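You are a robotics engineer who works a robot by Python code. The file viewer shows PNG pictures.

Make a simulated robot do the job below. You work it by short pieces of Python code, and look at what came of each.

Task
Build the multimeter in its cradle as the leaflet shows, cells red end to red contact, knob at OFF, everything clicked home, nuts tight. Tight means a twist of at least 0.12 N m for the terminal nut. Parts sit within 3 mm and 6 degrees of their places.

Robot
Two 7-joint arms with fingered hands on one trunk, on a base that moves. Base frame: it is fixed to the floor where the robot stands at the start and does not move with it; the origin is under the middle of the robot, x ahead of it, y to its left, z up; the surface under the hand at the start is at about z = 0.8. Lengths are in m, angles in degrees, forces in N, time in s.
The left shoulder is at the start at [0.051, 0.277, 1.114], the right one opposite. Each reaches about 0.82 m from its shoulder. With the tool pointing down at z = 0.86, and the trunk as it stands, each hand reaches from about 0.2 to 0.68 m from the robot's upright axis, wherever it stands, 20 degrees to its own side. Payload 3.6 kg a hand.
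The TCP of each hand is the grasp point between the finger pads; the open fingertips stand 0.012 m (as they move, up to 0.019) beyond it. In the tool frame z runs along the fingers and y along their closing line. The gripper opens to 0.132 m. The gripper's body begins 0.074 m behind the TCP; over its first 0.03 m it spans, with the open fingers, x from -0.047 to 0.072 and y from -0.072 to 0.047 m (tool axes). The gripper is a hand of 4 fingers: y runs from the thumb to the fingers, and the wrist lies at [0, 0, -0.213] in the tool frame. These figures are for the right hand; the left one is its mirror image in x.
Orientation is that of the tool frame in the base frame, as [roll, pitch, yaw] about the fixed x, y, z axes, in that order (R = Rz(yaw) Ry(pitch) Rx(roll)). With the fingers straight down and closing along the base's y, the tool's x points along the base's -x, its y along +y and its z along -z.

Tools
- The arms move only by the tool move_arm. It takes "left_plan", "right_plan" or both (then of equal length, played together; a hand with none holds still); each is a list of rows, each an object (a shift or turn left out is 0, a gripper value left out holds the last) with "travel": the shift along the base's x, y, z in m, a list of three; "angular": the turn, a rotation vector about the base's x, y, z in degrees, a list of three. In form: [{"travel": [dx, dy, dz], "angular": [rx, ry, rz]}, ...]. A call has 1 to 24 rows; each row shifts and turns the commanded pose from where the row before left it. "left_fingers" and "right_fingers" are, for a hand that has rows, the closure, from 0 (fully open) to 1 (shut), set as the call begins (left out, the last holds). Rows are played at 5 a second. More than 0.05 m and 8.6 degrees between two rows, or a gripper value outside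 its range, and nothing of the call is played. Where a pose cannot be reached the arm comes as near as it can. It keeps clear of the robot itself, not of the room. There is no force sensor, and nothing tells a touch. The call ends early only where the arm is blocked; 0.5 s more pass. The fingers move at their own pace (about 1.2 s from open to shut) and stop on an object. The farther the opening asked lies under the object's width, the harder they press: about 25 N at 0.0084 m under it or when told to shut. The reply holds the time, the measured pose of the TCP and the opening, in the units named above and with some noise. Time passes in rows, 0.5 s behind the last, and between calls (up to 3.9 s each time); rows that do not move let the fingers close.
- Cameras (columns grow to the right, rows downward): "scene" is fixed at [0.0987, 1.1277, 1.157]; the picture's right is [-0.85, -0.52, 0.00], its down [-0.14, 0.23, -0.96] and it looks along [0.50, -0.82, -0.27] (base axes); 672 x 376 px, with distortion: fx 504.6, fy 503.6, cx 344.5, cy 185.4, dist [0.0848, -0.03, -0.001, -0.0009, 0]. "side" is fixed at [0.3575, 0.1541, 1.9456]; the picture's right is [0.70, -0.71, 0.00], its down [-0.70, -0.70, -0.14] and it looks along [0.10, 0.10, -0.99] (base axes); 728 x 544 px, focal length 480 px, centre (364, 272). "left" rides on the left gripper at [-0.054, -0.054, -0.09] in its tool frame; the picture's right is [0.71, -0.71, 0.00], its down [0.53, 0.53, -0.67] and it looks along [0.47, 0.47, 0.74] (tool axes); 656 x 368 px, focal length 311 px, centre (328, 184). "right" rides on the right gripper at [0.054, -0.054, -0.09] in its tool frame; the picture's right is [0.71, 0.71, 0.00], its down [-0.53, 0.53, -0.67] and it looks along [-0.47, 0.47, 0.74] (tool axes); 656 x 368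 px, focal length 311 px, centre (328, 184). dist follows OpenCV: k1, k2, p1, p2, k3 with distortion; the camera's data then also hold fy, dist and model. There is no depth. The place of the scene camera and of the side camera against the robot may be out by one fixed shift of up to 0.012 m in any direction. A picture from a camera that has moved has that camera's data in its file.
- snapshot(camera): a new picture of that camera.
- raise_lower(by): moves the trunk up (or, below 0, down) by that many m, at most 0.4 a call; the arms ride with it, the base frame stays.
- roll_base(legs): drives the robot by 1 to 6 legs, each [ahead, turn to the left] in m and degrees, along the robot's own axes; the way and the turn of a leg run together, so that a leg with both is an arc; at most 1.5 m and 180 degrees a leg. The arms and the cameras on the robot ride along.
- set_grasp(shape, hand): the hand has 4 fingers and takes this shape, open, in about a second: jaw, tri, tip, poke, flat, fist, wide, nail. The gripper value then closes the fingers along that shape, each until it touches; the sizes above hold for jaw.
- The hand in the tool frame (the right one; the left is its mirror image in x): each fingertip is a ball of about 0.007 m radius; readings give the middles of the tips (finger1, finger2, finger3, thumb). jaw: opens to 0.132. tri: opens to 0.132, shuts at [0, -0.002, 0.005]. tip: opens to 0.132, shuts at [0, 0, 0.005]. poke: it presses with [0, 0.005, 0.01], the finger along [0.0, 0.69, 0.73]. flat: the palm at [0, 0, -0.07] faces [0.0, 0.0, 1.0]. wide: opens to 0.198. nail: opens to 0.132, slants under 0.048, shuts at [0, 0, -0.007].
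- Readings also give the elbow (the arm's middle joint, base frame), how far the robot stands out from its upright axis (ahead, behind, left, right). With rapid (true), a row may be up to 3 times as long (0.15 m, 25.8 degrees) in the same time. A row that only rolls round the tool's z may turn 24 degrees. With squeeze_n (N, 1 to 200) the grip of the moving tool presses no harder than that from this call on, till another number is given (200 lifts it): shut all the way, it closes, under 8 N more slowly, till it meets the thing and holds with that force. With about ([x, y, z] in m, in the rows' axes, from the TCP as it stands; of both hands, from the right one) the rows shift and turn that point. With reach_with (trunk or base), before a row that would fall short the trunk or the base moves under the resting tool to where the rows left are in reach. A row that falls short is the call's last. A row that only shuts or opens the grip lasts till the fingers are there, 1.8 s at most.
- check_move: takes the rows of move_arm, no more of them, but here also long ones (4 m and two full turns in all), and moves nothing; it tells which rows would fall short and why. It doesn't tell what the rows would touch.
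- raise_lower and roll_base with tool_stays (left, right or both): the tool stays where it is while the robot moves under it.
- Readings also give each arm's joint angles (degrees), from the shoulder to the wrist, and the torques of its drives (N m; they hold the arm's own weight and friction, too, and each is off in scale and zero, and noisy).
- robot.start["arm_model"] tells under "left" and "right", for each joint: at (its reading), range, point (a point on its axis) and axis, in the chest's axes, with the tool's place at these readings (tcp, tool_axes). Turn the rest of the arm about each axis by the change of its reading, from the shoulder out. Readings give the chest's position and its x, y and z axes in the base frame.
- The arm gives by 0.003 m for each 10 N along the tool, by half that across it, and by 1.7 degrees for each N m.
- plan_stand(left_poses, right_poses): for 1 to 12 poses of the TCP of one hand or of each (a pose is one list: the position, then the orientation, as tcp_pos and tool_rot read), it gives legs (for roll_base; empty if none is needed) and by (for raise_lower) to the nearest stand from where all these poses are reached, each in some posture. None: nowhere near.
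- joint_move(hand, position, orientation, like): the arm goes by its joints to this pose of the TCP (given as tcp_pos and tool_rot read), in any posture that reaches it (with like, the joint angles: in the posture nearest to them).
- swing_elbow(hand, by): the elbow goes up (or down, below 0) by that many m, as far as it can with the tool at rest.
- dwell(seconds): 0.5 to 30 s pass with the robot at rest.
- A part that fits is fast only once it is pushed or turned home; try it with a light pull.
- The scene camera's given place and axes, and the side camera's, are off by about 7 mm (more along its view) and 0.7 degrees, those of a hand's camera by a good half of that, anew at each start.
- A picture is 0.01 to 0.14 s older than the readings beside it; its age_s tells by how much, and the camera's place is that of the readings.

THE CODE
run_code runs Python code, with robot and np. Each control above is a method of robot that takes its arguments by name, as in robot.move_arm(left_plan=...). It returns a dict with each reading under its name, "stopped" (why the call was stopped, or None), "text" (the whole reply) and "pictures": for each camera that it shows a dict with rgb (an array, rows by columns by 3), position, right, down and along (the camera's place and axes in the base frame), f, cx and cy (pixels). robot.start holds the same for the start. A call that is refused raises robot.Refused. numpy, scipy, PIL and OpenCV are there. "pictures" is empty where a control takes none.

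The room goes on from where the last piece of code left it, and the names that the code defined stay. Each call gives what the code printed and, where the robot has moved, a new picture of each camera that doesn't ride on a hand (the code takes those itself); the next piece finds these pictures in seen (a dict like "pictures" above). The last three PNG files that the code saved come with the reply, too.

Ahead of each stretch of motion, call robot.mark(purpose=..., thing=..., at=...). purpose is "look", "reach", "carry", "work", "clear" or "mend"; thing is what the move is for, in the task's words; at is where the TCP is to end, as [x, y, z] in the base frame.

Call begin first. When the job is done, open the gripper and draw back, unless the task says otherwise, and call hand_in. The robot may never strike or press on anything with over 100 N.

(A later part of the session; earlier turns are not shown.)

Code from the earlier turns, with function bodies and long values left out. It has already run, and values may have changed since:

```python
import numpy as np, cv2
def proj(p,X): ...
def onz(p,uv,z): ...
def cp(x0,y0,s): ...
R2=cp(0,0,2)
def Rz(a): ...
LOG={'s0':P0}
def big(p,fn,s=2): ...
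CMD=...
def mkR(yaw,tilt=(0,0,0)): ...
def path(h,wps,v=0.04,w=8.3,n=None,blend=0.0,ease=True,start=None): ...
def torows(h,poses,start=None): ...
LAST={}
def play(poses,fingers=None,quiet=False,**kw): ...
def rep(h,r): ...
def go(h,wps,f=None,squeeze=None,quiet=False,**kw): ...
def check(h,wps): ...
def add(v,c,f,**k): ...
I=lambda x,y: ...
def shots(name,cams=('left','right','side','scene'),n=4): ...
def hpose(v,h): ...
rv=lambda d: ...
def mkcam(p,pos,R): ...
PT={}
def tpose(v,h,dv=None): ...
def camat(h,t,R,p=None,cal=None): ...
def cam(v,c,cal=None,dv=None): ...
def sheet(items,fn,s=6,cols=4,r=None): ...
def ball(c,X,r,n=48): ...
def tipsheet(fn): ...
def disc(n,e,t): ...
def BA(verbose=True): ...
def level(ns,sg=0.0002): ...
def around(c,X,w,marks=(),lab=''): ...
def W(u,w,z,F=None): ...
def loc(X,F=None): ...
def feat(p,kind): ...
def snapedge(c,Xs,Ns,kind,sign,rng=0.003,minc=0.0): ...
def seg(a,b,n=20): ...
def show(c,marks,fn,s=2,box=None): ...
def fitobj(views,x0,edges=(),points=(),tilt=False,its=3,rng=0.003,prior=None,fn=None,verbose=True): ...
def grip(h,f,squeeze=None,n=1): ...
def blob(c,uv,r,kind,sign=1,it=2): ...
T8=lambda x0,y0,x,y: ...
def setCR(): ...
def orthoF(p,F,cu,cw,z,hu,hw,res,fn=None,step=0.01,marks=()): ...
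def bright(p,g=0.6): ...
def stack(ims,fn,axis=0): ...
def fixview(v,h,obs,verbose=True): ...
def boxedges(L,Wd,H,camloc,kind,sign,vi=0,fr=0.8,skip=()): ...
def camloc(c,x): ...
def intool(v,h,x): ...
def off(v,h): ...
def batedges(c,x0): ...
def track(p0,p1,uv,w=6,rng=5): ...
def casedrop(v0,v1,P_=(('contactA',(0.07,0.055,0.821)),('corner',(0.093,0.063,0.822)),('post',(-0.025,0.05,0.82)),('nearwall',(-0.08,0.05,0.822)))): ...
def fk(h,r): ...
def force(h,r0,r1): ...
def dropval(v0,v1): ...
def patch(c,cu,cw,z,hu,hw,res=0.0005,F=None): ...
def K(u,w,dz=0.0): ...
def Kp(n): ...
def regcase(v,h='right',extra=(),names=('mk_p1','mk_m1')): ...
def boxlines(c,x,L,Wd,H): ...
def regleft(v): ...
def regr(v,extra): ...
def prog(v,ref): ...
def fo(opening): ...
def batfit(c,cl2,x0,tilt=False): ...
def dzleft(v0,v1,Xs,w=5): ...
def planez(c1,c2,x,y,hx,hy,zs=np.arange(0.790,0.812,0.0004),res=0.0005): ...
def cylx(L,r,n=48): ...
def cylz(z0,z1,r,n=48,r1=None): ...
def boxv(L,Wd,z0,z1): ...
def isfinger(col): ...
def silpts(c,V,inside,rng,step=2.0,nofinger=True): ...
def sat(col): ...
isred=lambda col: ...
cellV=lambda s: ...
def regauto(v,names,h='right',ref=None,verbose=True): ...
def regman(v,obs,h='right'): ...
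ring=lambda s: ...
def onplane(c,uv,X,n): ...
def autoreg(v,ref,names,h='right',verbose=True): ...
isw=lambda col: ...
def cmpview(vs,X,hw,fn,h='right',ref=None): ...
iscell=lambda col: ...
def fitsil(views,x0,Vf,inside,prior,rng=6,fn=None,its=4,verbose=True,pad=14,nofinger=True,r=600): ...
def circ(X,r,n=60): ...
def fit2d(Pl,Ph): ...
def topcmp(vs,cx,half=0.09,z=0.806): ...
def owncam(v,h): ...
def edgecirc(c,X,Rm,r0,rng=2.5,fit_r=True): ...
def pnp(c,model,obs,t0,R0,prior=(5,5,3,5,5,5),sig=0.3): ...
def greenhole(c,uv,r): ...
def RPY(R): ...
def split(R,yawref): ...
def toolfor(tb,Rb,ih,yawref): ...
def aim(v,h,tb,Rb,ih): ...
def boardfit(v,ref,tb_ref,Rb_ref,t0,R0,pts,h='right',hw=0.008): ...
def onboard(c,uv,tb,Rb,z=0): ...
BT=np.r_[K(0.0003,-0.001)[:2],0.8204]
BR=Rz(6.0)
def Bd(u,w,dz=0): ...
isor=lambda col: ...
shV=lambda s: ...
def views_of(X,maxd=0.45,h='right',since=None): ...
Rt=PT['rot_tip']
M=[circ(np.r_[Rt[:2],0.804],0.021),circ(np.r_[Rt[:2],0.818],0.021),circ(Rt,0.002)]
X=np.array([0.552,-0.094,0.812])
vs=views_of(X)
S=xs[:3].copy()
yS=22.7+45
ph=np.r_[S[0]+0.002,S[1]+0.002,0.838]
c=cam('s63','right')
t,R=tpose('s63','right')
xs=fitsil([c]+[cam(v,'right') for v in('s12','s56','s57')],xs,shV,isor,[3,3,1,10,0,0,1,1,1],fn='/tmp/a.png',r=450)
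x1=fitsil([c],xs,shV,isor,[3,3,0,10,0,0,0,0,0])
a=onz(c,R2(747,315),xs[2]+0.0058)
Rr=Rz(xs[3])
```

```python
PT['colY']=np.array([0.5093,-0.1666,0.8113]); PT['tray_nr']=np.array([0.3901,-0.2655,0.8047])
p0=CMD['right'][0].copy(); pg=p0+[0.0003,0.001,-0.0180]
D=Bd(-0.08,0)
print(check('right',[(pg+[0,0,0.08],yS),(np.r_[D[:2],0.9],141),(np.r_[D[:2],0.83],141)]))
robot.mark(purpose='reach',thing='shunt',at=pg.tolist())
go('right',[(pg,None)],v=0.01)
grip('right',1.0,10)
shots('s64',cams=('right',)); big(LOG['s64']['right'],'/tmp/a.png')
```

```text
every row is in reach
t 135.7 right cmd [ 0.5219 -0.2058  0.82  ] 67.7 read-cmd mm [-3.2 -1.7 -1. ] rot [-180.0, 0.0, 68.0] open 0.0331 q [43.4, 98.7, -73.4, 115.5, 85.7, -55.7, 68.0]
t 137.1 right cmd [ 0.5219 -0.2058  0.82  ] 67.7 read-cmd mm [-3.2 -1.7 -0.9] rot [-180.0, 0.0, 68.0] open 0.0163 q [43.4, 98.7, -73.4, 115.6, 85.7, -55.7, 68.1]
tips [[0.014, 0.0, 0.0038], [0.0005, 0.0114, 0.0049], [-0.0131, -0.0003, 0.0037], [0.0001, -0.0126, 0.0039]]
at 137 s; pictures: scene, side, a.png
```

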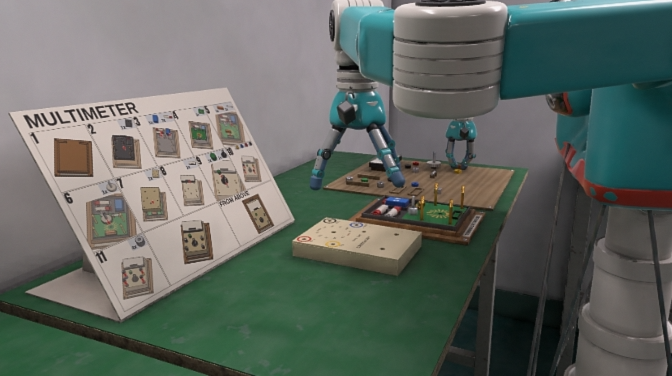

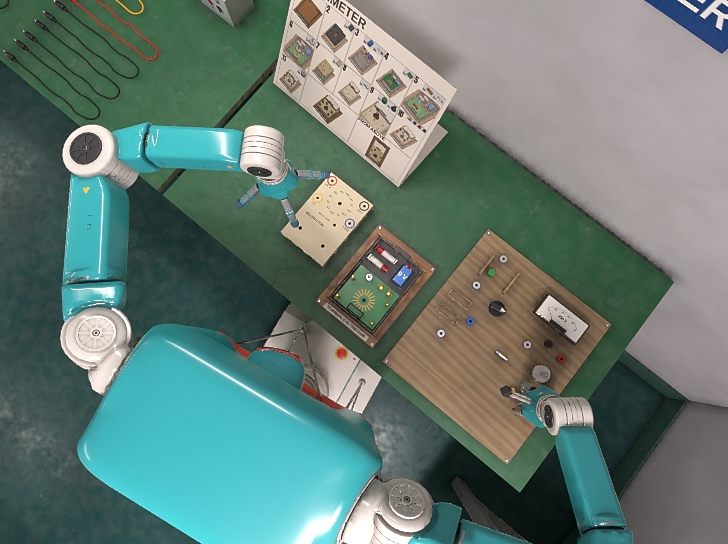

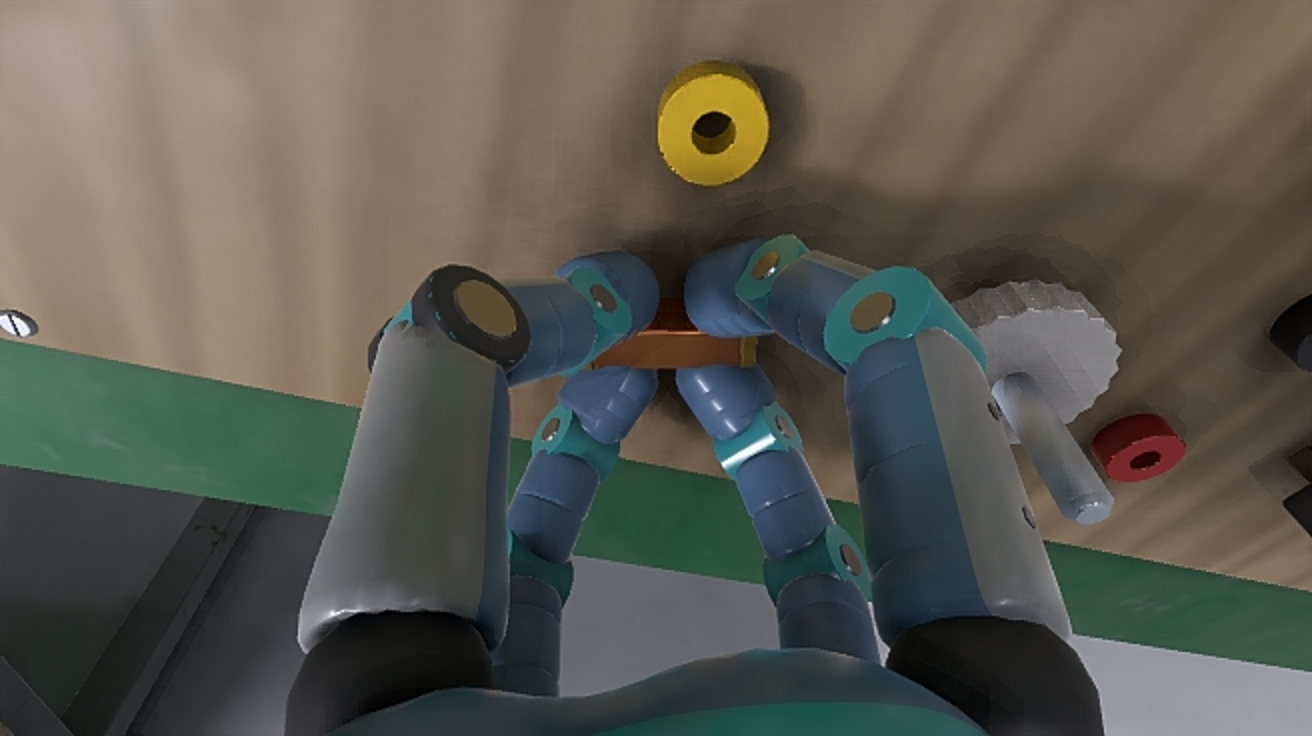

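```python
robot.mark(purpose='carry',thing='shunt',at=[D[0],D[1],0.845])
go('right',[(pg+[0,0,0.03],None)],v=0.014)
shots('s65',cams=('right',))
sheet([(LOG[v]['right'],(270,110,400,230),[],v) for v in('s64','s65')],'/tmp/a.png',r=800); print(LAST['r']['right_fingertips'])
```

```text
t 138.4 right cmd [ 0.5219 -0.2058  0.85  ] 67.7 read-cmd mm [-2.  -3.   1.1] rot [-179.9, 0.0, 68.0] open 0.0163 q [45.3, 102.2, -71.3, 117.5, 89.4, -58.5, 66.4]
[[0.014, 0.0, 0.0038], [0.0005, 0.0114, 0.0049], [-0.0131, -0.0003, 0.0037], [0.0001, -0.0126, 0.0039]]
at 138 s; pictures: scene, side, a.png
```

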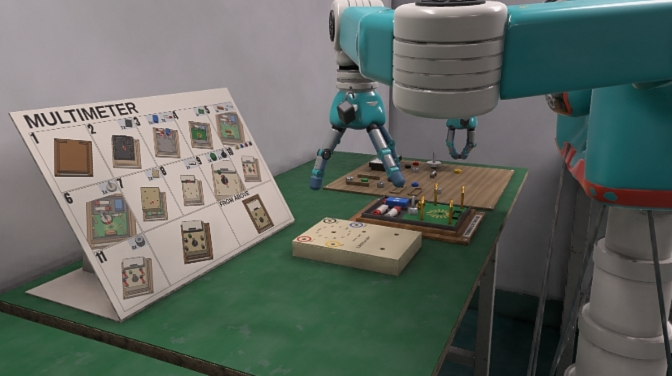

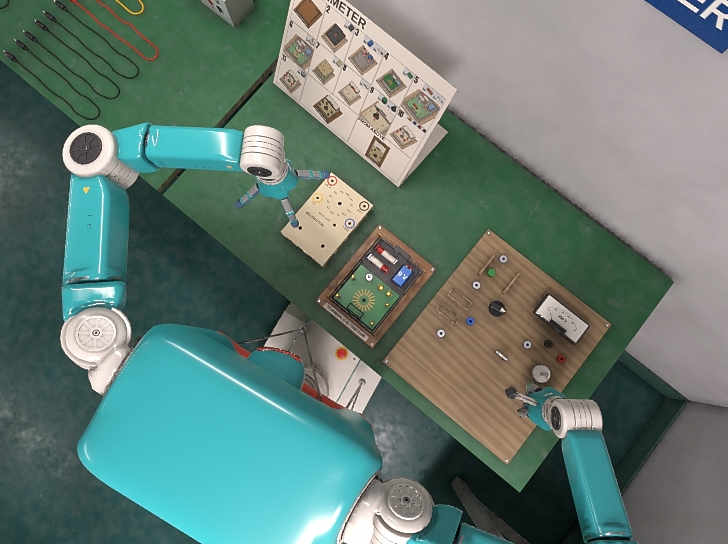

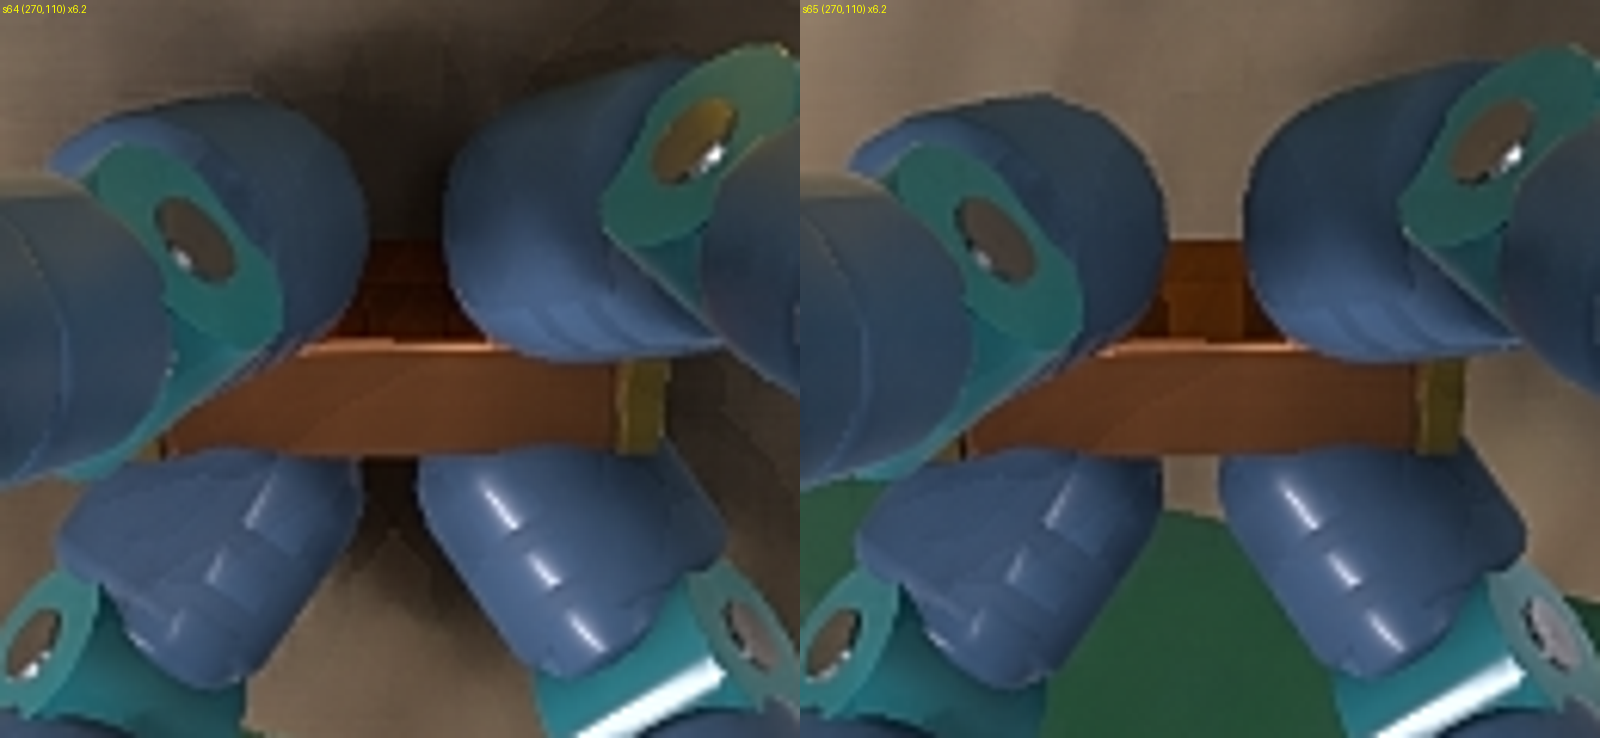

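```python
regman('s64',{'colY':(713,133),'colR':(1145,460),'rot_tip':(1093,510),'tray_nr':(15,323)})
c=cam('s64','right'); t,R=tpose('s64','right'); print(off('s64','right'))
f6=cp(270,110,800/130); zt=0.8157
a=onz(c,f6(162,459),zt); b=onz(c,f6(617,455),zt); e=onz(c,f6(400,347),zt)
hd=np.degrees(np.arctan2(*(b-a)[[1,0]])); Rr=Rz(hd); m=(a+b)/2; wd=(Rr.T@(e-m))[1]
Sc=m+Rr@[0,wd/2,0]; Sc[2]=0.8042; print(hd,np.linalg.norm(b-a),wd,Sc)
IH=(R.T@(Sc-t),R.T@Rr); print(IH[0])
t1,y1,tl1=toolfor(Bd(-.08,0,0.0105),Rz(96.0),IH,141); print(t1,y1,tl1)
p1=t1-np.array([-0.001,-0.0015,0]); p0=CMD['right'][0].copy()
go('right',[(np.r_[p0[0]-0.02,p0[1]+0.05,0.897],76),(np.r_[p1[:2],0.903],y1),(p1,y1)],v=0.042,blend=0.022)
shots('s66'); big(LOG['s66']['right'],'/tmp/a.png')
```

```text
view s64 right [ 0.23 -0.18  0.07  0.03  0.    0.07] res [-0.6 -0.1 -0.4 -1.1  0.7  0.8  0.3 -0.1]
[-0.0023 -0.0017 -0.0004]
23.703671385739156 0.031015879497664812 0.009566720836388359 [ 0.5198 -0.2089  0.8042]
[-0.0012  0.0006  0.0154]
[0.3813 0.2193 0.8463] 140.32472070538586 (np.float64(0.0448439258988172), np.float64(0.07084874610434455))
t 141.7 right cmd [0.3823 0.2208 0.8463] 140.3 read-cmd mm [-1.2 -1.5  0.2] rot [-179.9, 0.1, 140.3] open 0.0165 q [74.4, 27.9, -80.6, 117.7, 73.2, -86.4, 70.0]
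at 142 s; pictures: scene, side, a.png
```

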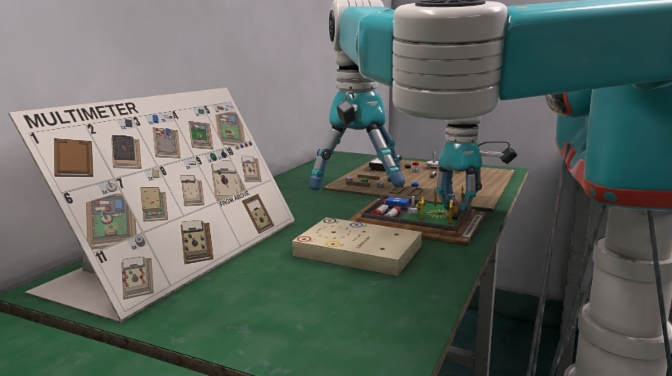

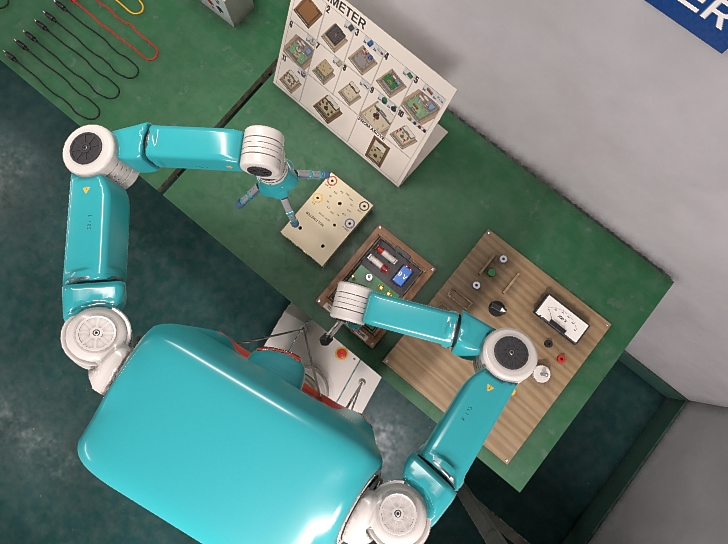

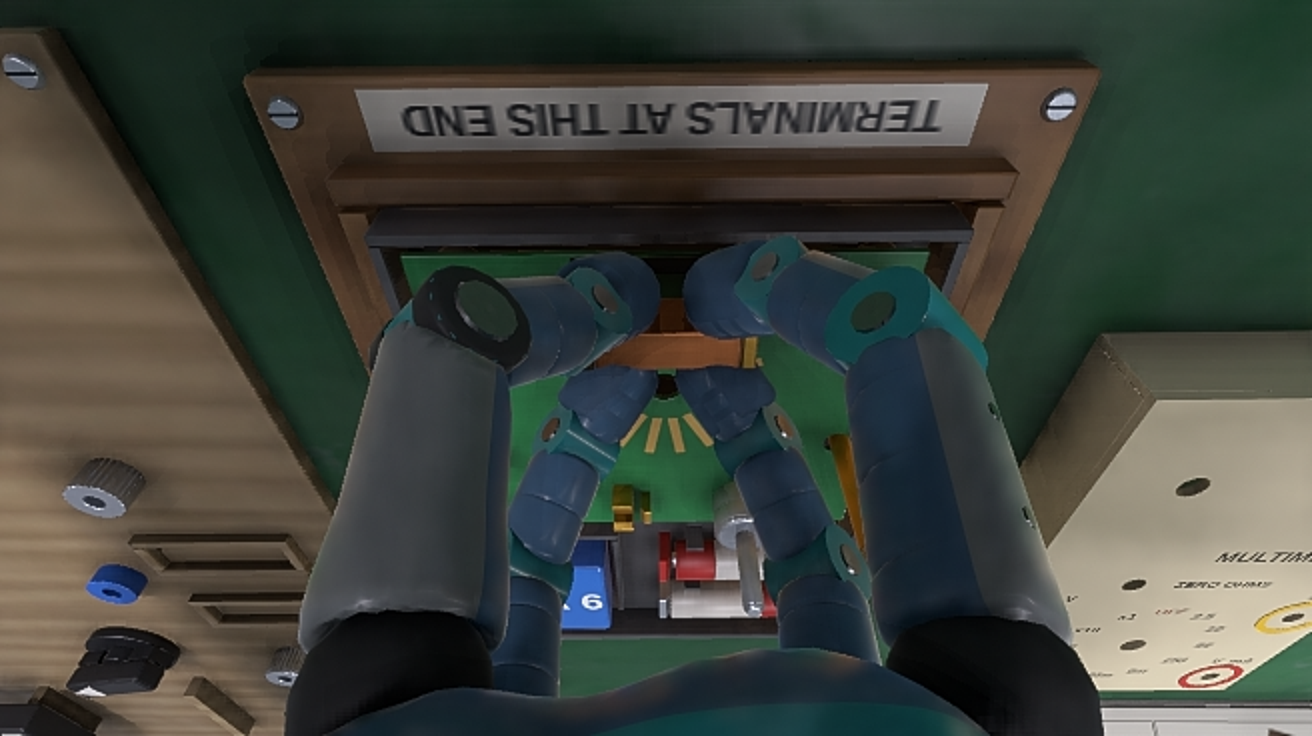

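```python
regman('s66',{'cr_nr':(283,113),'cr_nl':(1060,105),'tray_nl':(20,71),'nutA':(95,502),'colB':(112,591),'pot':(1134,584),'rot':(1132,645),'mh_r':(1192,486)})
c=cam('s66','right'); t,R=tpose('s66','right'); print(off('s66','right'))
for lab,u,z in(('nr',(401,256),0),('nl',(927,252),0),('c',(667,387),0),('pot',(756,610),.0375)): print(lab,np.round(onboard(c,R2(*u),BT,BR,z)*1e3,1))
Sc=t+R@IH[0]; print('shunt',np.round(BR.T@(Sc-BT)*1e3,1),RPY(R@IH[1]))
fr=[Bd(u,w,z) for u in(-.0878,-.0855,-.0745,-.0718) for w in np.linspace(-.02,.02,40) for z in(.0043,)]
show(c,[proj(c,fr),proj(c,[Bd(-.0884,w,0) for w in np.linspace(-.0585,.0585,60)])],'/tmp/a.png',s=5,box=(180,100,490,320))
```

```text
view s66 right [ 0.51 -0.11  0.18  0.07 -0.07  0.02] res [-0.7  0.1 -0.1 -0.1  0.8 -0.1 -0.  -0.4 -0.2  0.5 -0.1  0.2  0.2 -0.3  0.1  0.4]
[-0.0002 -0.0014  0.0004]
nr [-88.3 -58.4   0. ]
nl [-88.2  58.1   0. ]
c [-47.5   0.7   0. ]
pot [ 1.1 24.5 37.5]
shunt [-79.2   0.   10.9] [-0.13  0.02 96.01]
at 142 s; pictures: a.png
```

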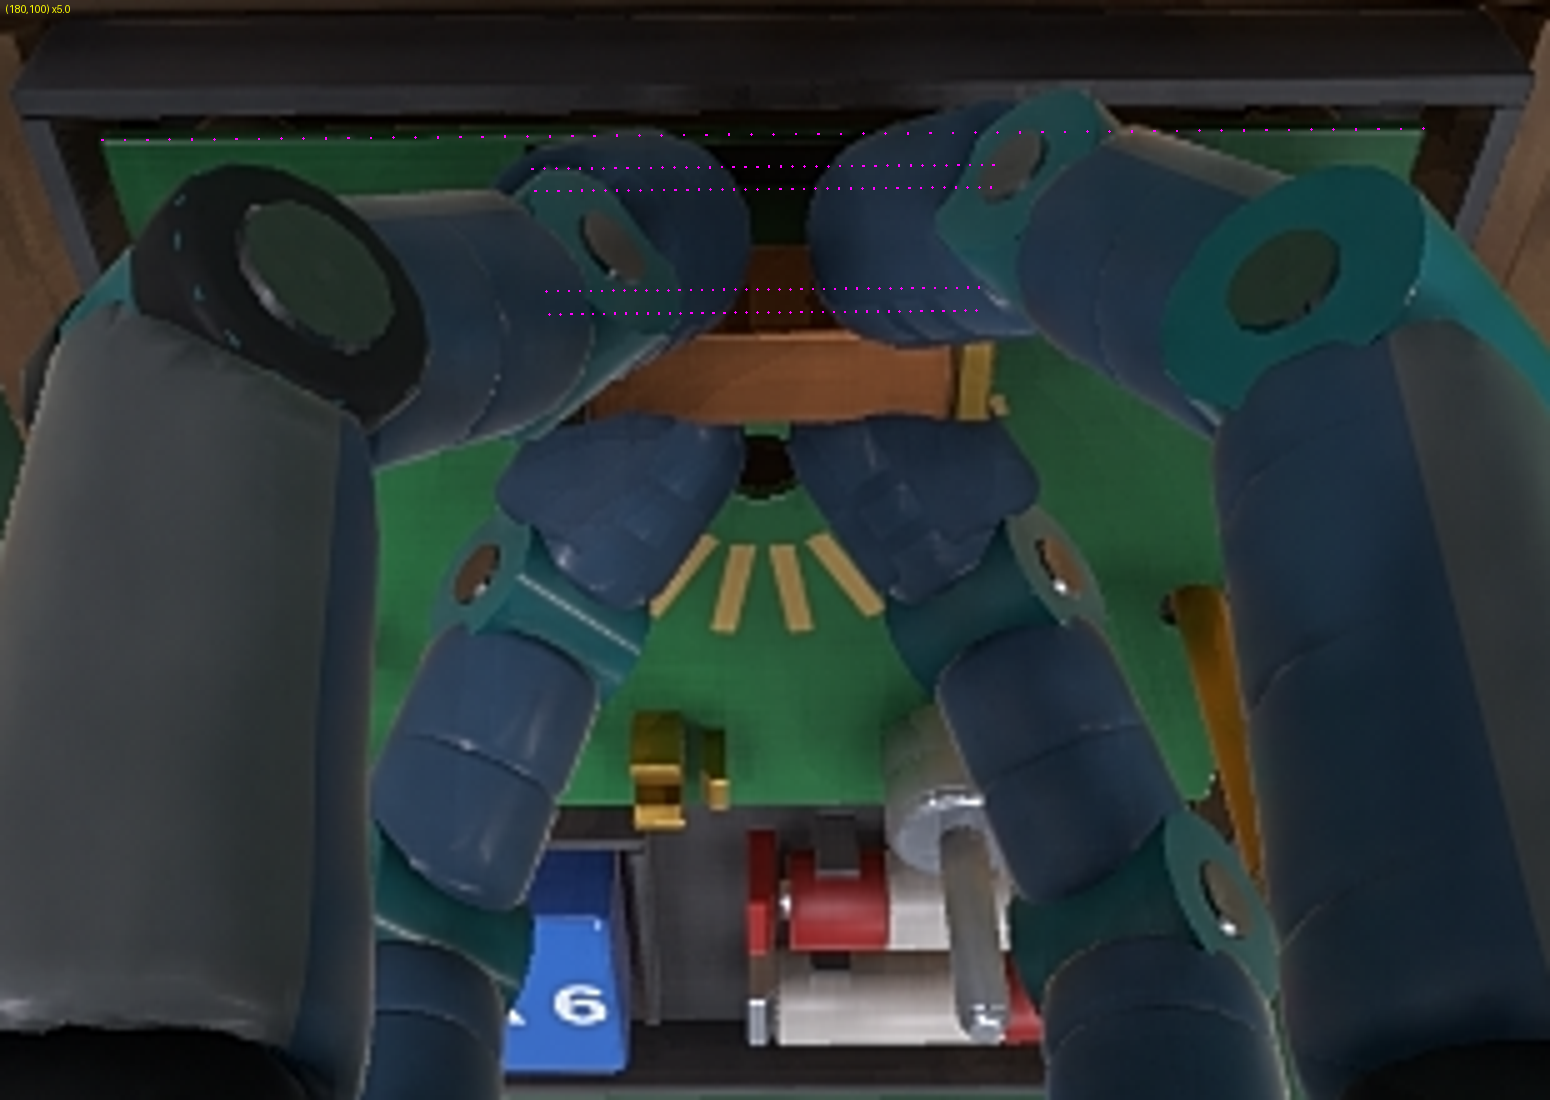

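```python
a=aim('s66','right',Bd(-.0799,0,0.006),Rz(96.0),IH); b=aim('s66','right',Bd(-.0799,0,-0.0015),Rz(96.0),IH)
r0=LAST['r']
go('right',[a,b],v=0.005); print(force('right',r0,LAST['r']))
shots('s67',cams=('right','scene')); autoreg('s67','s66',['cr_nr','cr_nl','nutA','colB','pot','rot','mh_r'])
t,R=tpose('s67','right'); print(off('s67','right'),np.round(BR.T@(t+R@IH[0]-BT)*1e3,1))
sheet([(LOG[v]['right'],(250,100,420,240),[],v) for v in('s66','s67')],'/tmp/a.png',r=800); print(LAST['r']['right_fingertips'])
```

```text
t 143.0 right cmd [0.3815 0.2207 0.8339] 140.3 read-cmd mm [ 0.3 -0.6  3.5] rot [179.7, 0.0, 140.3] open 0.0165 q [73.5, 27.6, -81.4, 117.2, 71.8, -85.7, 69.9]
(np.float64(10.6), array([ 0.6, -2.6, 12.3]), array([-1.75, -1.47, -3.95, -1.17, -0.1 ,  0.38, -0.06]), array([ 0.27,  0.  ,  0.28,  0.09, -0.  ,  0.  ,  0.  ]))
view s67 right [-0.34 -0.73  0.09 -0.01  0.02 -0.01] res [-0.1  0.   0.   0.  -0.   0.   0.  -0.1 -0.   0.  -0.  -0.1  0.   0. ]
['cr_nr', 'cr_nl', 'nutA', 'colB', 'pot', 'rot', 'mh_r']
[-0.0004 -0.0009  0.0039] [-79.9   0.6   2. ]
[[0.013, 0.0003, 0.0036], [-0.0006, 0.0117, 0.004], [-0.0131, -0.0003, 0.0037], [0.0003, -0.0123, 0.0038]]
at 143 s; pictures: scene, side, a.png
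```

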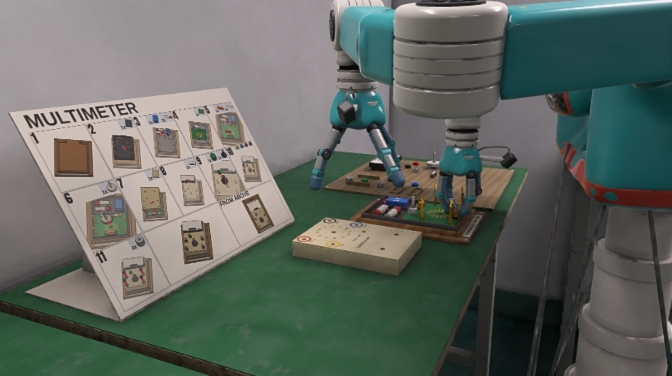

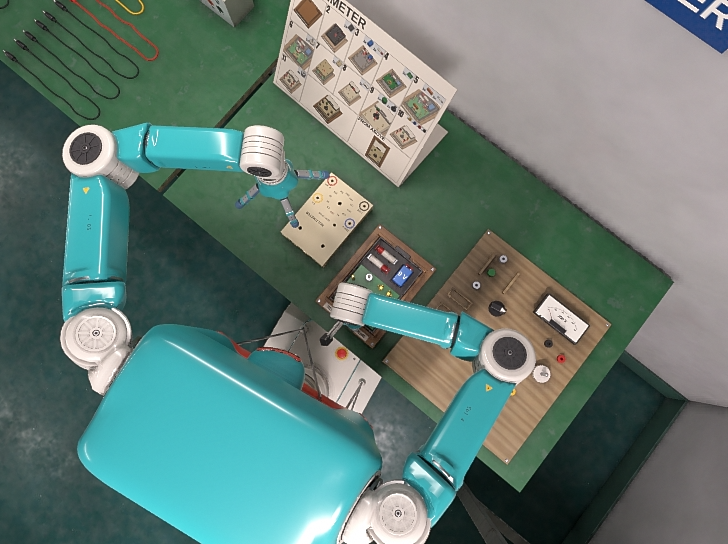

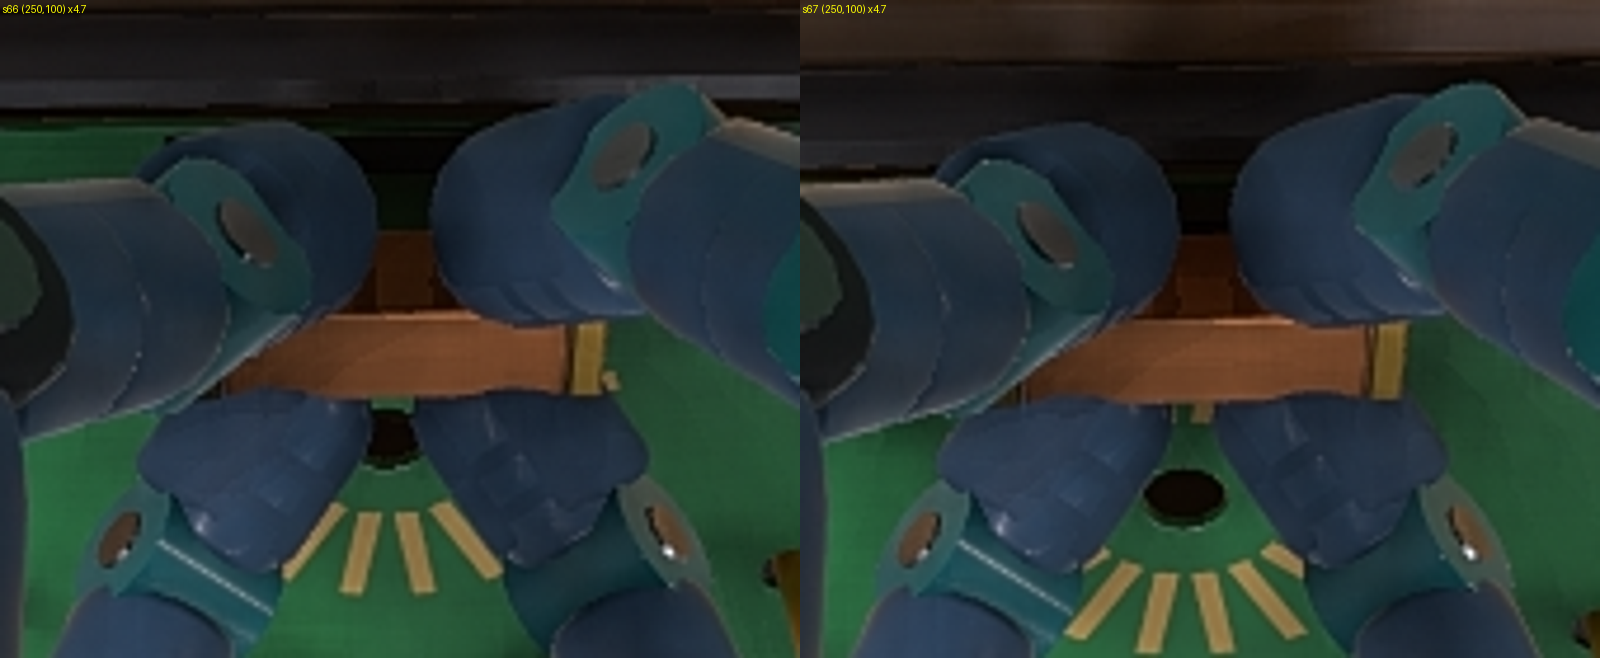

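```python
p0=CMD['right'][0].copy(); pn=p0+BR@[0,-0.0005,-0.004]
robot.mark(purpose='work',thing='shunt',at=pn.tolist())
go('right',[(pn,None)],v=0.003,f=1.0,squeeze=20); print(force('right',r0,LAST['r']))
shots('s68',cams=('right','scene')); autoreg('s68','s66',['cr_nr','cr_nl','nutA','colB','pot','rot','mh_r'])
t,R=tpose('s68','right'); print(off('s68','right'),np.round(BR.T@(t+R@IH[0]-BT)*1e3,1))
sheet([(LOG[v]['right'],(250,100,420,240),[],v) for v in('s67','s68')],'/tmp/a.png',r=800); print(LAST['r']['right_fingertips'])
```

```text
t 143.7 right cmd [0.3816 0.2202 0.8299] 140.3 read-cmd mm [ 0.1 -0.1  7.2] rot [179.3, -0.1, 140.2] open 0.017 q [73.3, 27.7, -81.5, 117.4, 71.3, -85.6, 69.9]
(np.float64(23.2), array([ 2.1,  1.8, 21.2]), array([-4.91, -0.78, -8.13, -0.74,  0.15,  0.17,  0.01]), array([ 0.27, -0.  ,  0.28,  0.09, -0.  ,  0.  ,  0.  ]))
view s68 right [-0.36 -0.85  0.08 -0.02  0.02  0.03] res [-0.2 -0.   0.   0.   0.2  0.1 -0.  -0.   0.1 -0.1 -0.1 -0.  -0.  -0. ]
['cr_nr', 'cr_nl', 'nutA', 'colB', 'pot', 'rot', 'mh_r']
[-0.0004 -0.0004  0.0075] [-79.9   0.7   1.7]
[[0.013, 0.0003, 0.0036], [-0.0006, 0.0117, 0.004], [-0.0131, -0.0003, 0.0037], [0.0003, -0.0123, 0.0038]]
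at 144 s; pictures: scene, side, a.png
```

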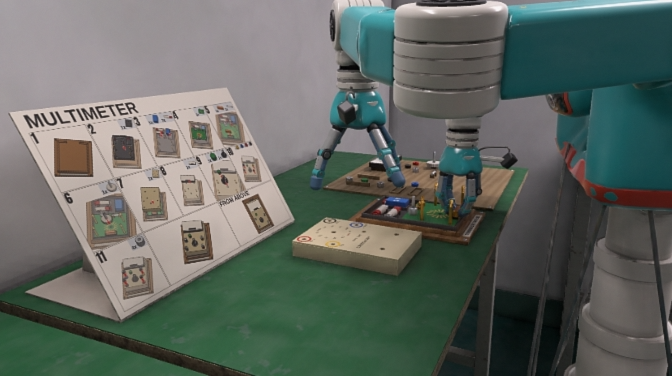

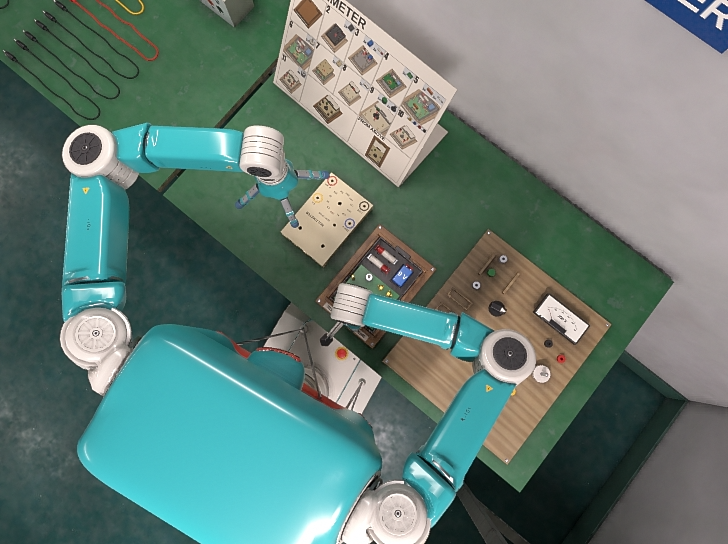

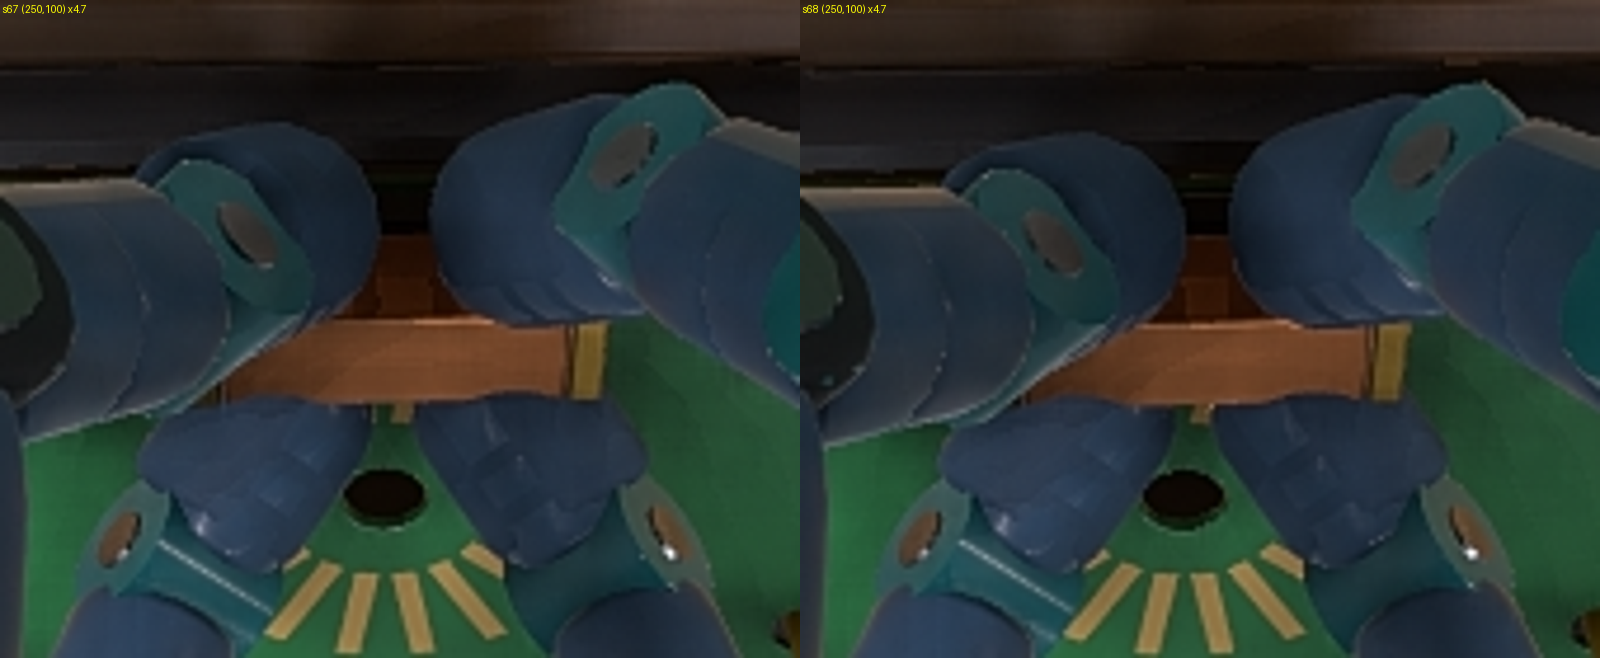

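```python
p0=CMD['right'][0].copy(); pa=p0+[0,0,0.0075]
go('right',[(pa,None)],v=0.008,quiet=True)
pb=pa+[0,0,0.013]
robot.mark(purpose='work',thing='shunt',at=pb.tolist())
poses=[tuple(CMD['right'])]*2+path('right',[(pb,None)],v=0.008)
play({'right':poses},{'right':fo(0.028)})
shots('s69',cams=('right','scene')); autoreg('s69','s66',['cr_nr','cr_nl','nutA','colB','pot','rot','mh_r'])
c=cam('s69','right'); t,R=tpose('s69','right'); print(off('s69','right'))
shE=lambda dz:np.vstack([np.linspace(Bd(-.08+a*.0048,-.018,dz+z),Bd(-.08+a*.0048,.018,dz+z),40) for a,z in((-1,.0115),(1,.0115))])
sheet([(c,(250,90,420,230),[proj(c,shE(0))],'seated model')],'/tmp/a.png',r=1100)
```

```text
t 146.3 right cmd [0.3816 0.2202 0.8504] 140.3 read-cmd mm [-1.7 -2.6  0.4] rot [179.9, 0.1, 140.3] open 0.0269 q [74.5, 28.0, -80.2, 118.3, 73.4, -86.9, 70.4]
view s69 right [ 0.9   0.12 -0.69  0.06  0.02 -0.02] res [ 0.  -0.  -0.1  0.2 -0.  -0.3  0.1 -0.1  0.1  0.   0.  -0.   0.  -0. ]
['cr_nr', 'cr_nl', 'nutA', 'colB', 'pot', 'rot', 'mh_r']
[-0.0012 -0.0018 -0.0003]
at 146 s; pictures: scene, side, a.png
```

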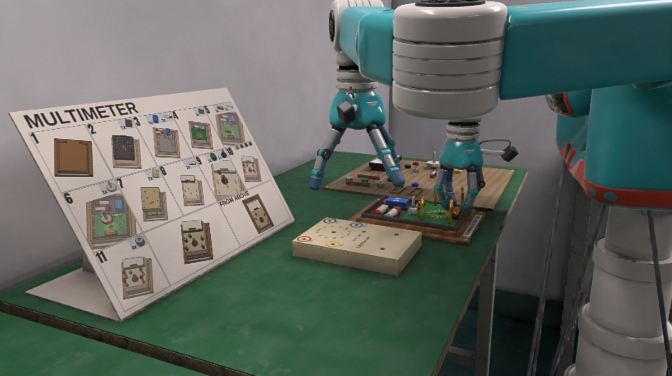

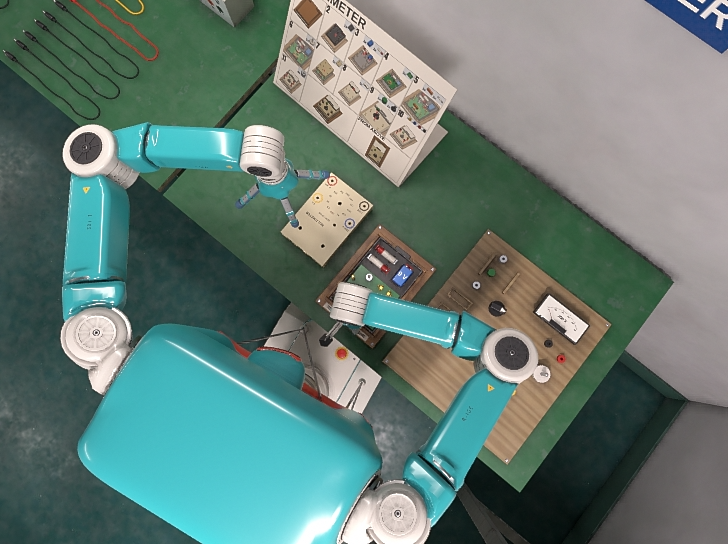

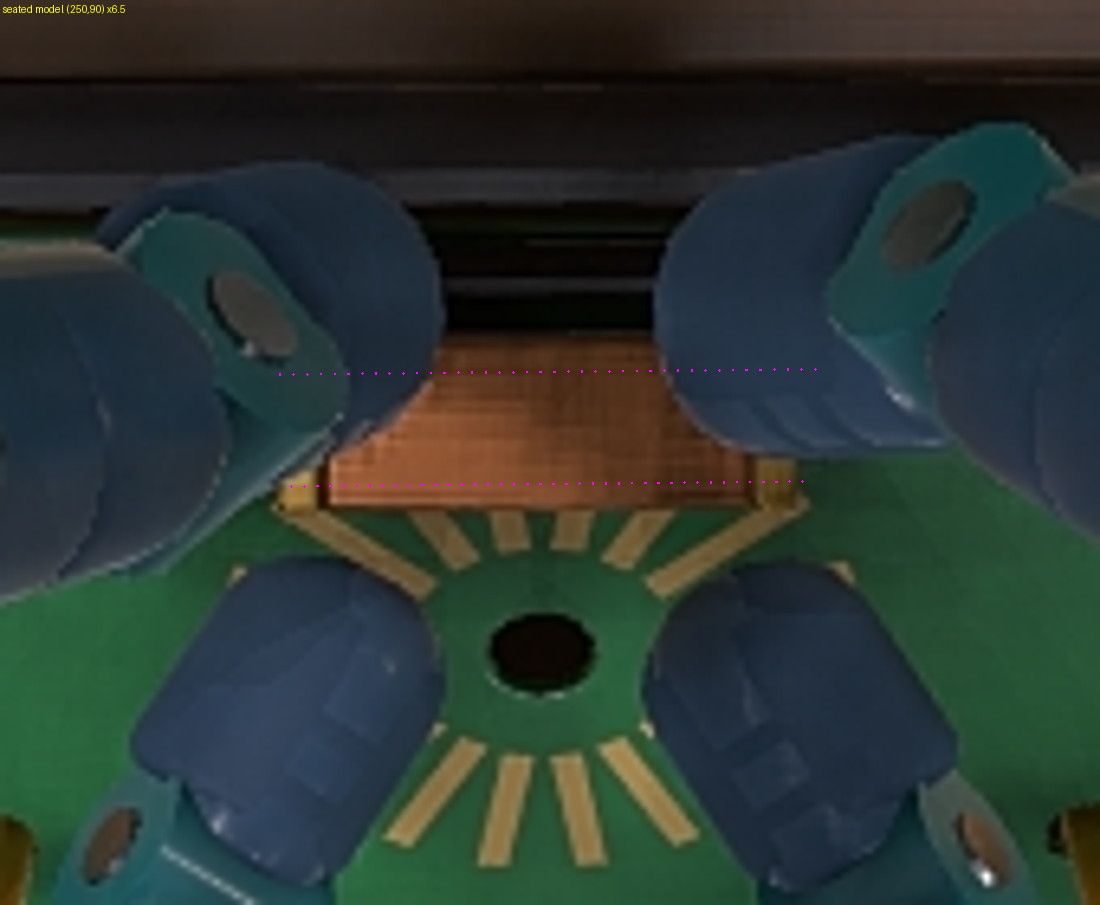

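```python
f6=cp(250,90,1100/170)
for z in (0.008,0.010,0.012,0.014):
    a=onboard(c,f6(326,506),BT,BR,z); b=onboard(c,f6(753,506),BT,BR,z); print(z,np.round(a*1e3,1),np.round(b*1e3,1),np.linalg.norm(a-b))
for z in (0.0,0.002,0.004,0.006): print(z,np.round(onboard(c,f6(550,335),BT,BR,z)*1e3,1))
print('wall top',np.round(onboard(c,f6(550,284),BT,BR,0.0043)*1e3,1))
shots('s69b')
def brt(p,g=0.55):
    q=dict(p); q['rgb']=(255*(p['rgb']/255.)**g).astype(np.uint8); return q
sheet([(brt(LOG[v]['right']),(270,105,400,205),[],v) for v in('s66','s67','s68','s69')],'/tmp/a.png',r=800,cols=2)
sheet([around(cam(v,'scene'),Bd(-.08,0,0.01),22,[Bd(-.08,0,0)],v) for v in('s62','s66','s68','s69b')],'/tmp/b.png',r=450)
```

```text
0.008 [-70.6 -16.1   8. ] [-70.2  15.2   8. ] 0.03130702344486323
0.01 [-72.2 -15.9  10. ] [-71.8  14.9  10. ] 0.030761229513649572
0.012 [-73.8 -15.6  12. ] [-73.4  14.6  12. ] 0.030215435582435918
0.014 [-75.4 -15.4  14. ] [-75.1  14.3  14. ] 0.029669641651222257
0.0 [-79.9   0.4   0. ]
0.002 [-81.3   0.4   2. ]
0.004 [-82.7   0.3   4. ]
0.006 [-84.    0.3   6. ]
wall top [-87.1   0.3   4.3]
at 146 s; pictures: a.png, b.png
```

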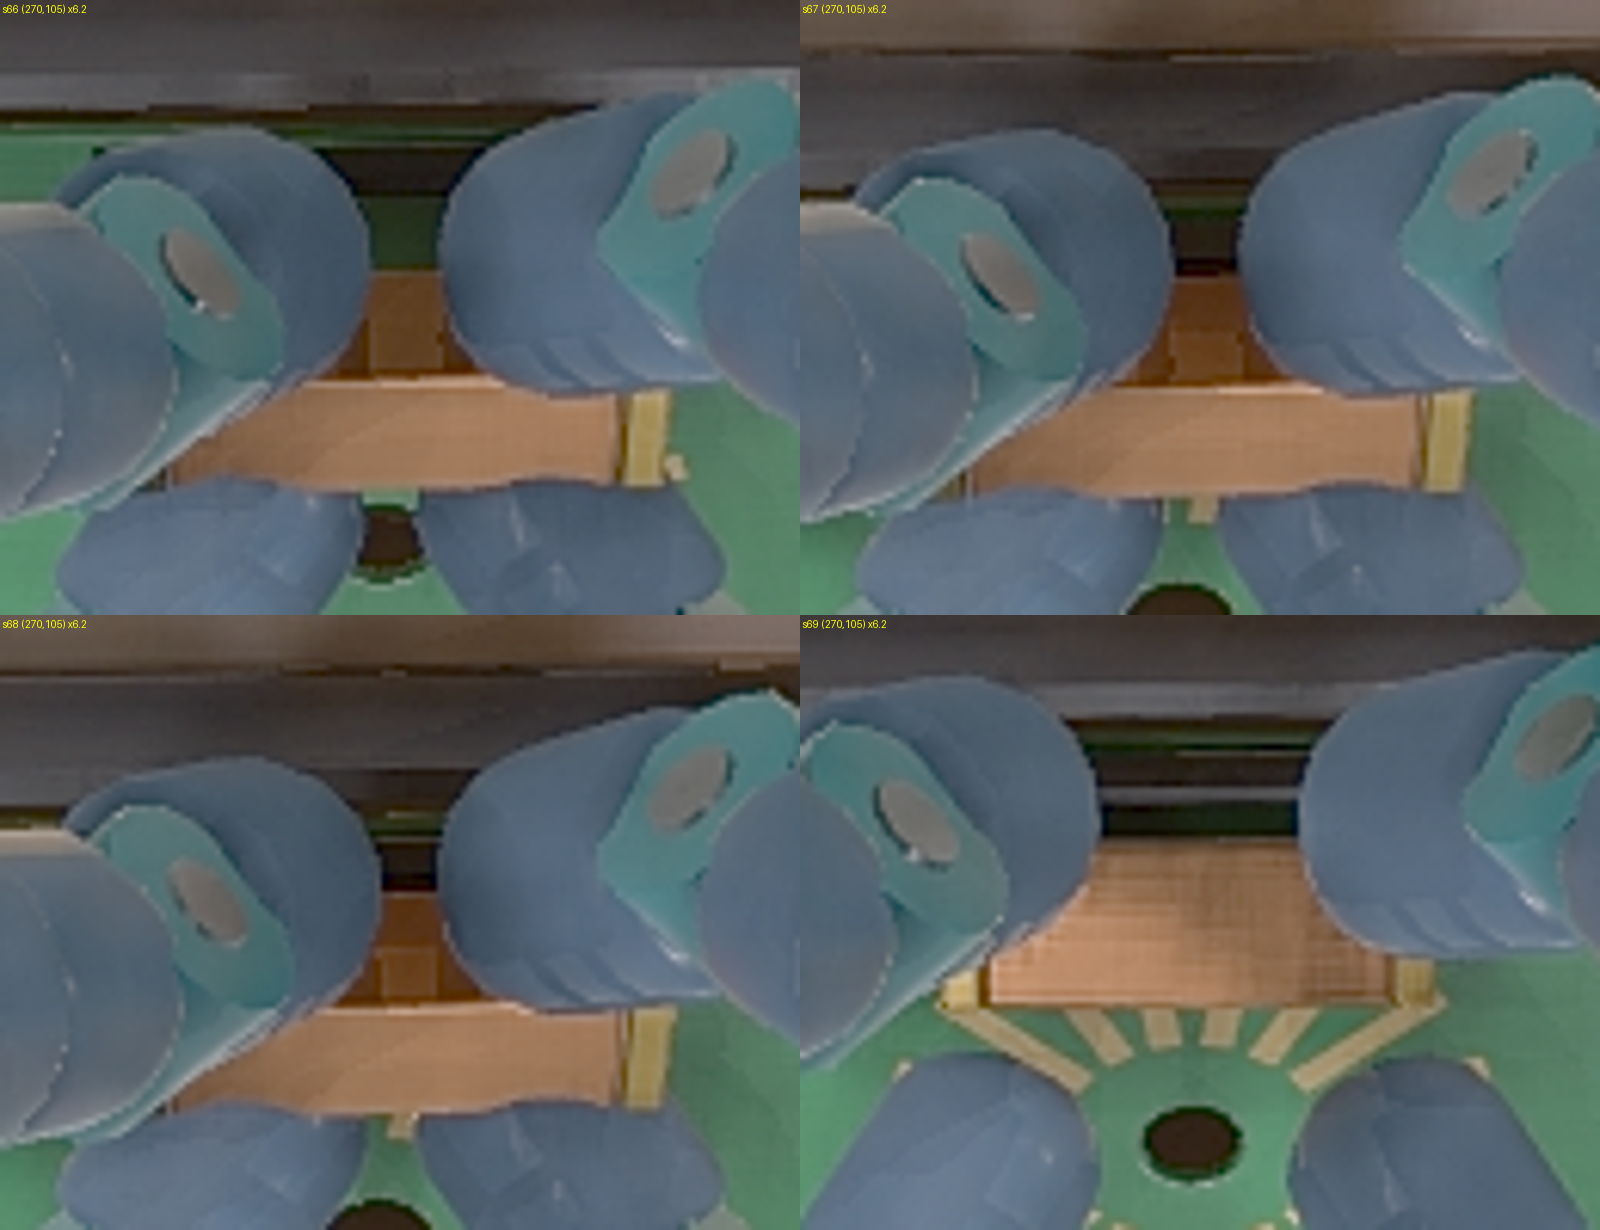

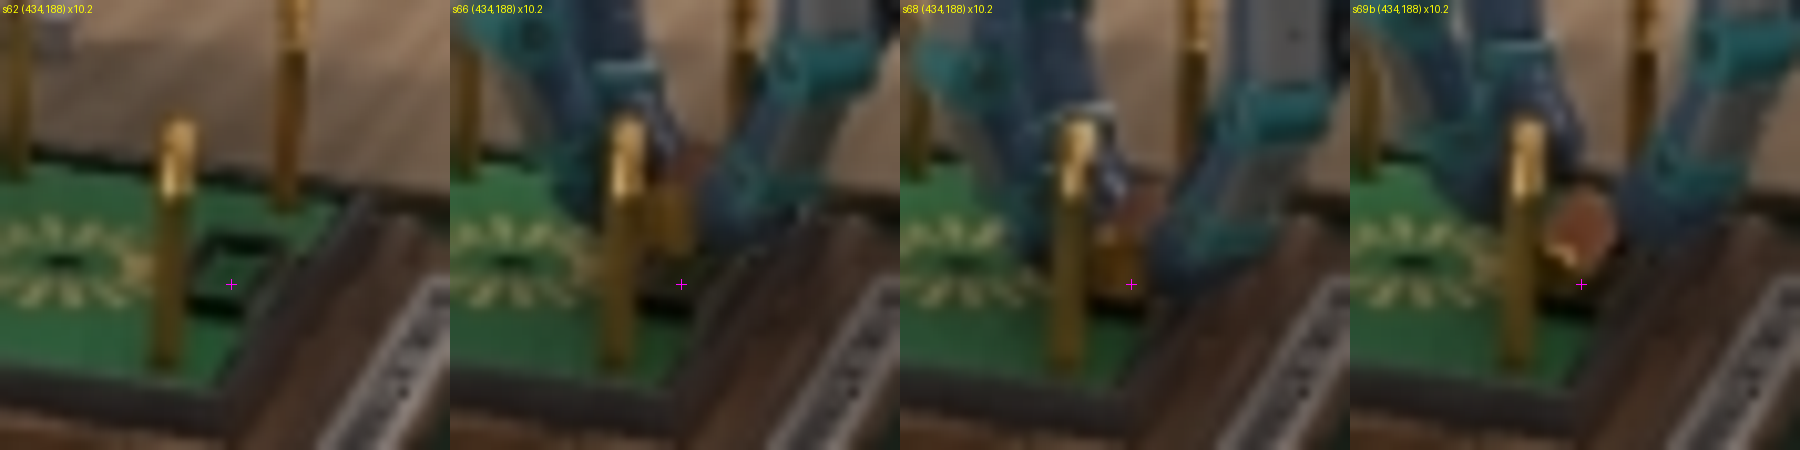

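```python
def tw(a): return tuple(a*BR[:2,1])   # tilt about the board's w axis (top towards +u)
def at_tip(Xtip,tip,yaw,tl): return np.array(Xtip)-mkR(yaw,(tl[0],tl[1],0))@np.array(tip)
OFFC=np.array([-0.001,-0.0016,0.0])
p0=CMD['right'][0].copy()
ph=at_tip(Bd(-.060,0,0.024),[0,0.022,0.005],96,tw(15))-OFFC
print(ph,check('right',[(np.r_[p0[:2],0.89],120),(np.r_[ph[:2],0.89],96,tw(15)),(ph-[0,0,0.018],96,tw(15)),(ph,96,tw(22)),(ph,96,tw(-10))]))
robot.mark(purpose='mend',thing='shunt',at=ph.tolist())
go('right',[(np.r_[p0[:2],0.875],140),(np.r_[p0[:2],0.89],118)],v=0.02,blend=0.01)
LAST['r']=robot.set_grasp(shape='tip',hand='right')
go('right',[(np.r_[ph[0]+0.003,ph[1],0.892],96,tw(12))],f=fo(0.03),squeeze=3,n=5,quiet=True)
go('right',[(ph,96,tw(15))],v=0.015)
shots('s70'); big(LOG['s70']['right'],'/tmp/a.png'); print(LAST['r']['right_fingertips'])
```

```text
[0.3836 0.2206 0.8549] every row is in reach
t 147.6 right cmd [0.3816 0.2202 0.89  ] 118.0 read-cmd mm [-0.5 -2.4 -0.4] rot [-180.0, -0.1, 118.2] open 0.0274 q [76.0, 28.8, -74.3, 120.4, 78.0, -91.5, 92.9]
t 151.3 right cmd [0.3836 0.2206 0.8549] 96.0 read-cmd mm [-0.7 -2.9 -1.4] rot [-165.0, 0.0, 96.2] open 0.0295 q [69.1, 29.2, -73.0, 109.1, 86.4, -87.8, 101.1]
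[[0.0957, 0.0003, -0.0086], [0.0007, 0.0206, 0.0047], [-0.093, 0.0, -0.007], [-0.0001, -0.0201, 0.0057]]
at 151 s; pictures: scene, side, a.png
```

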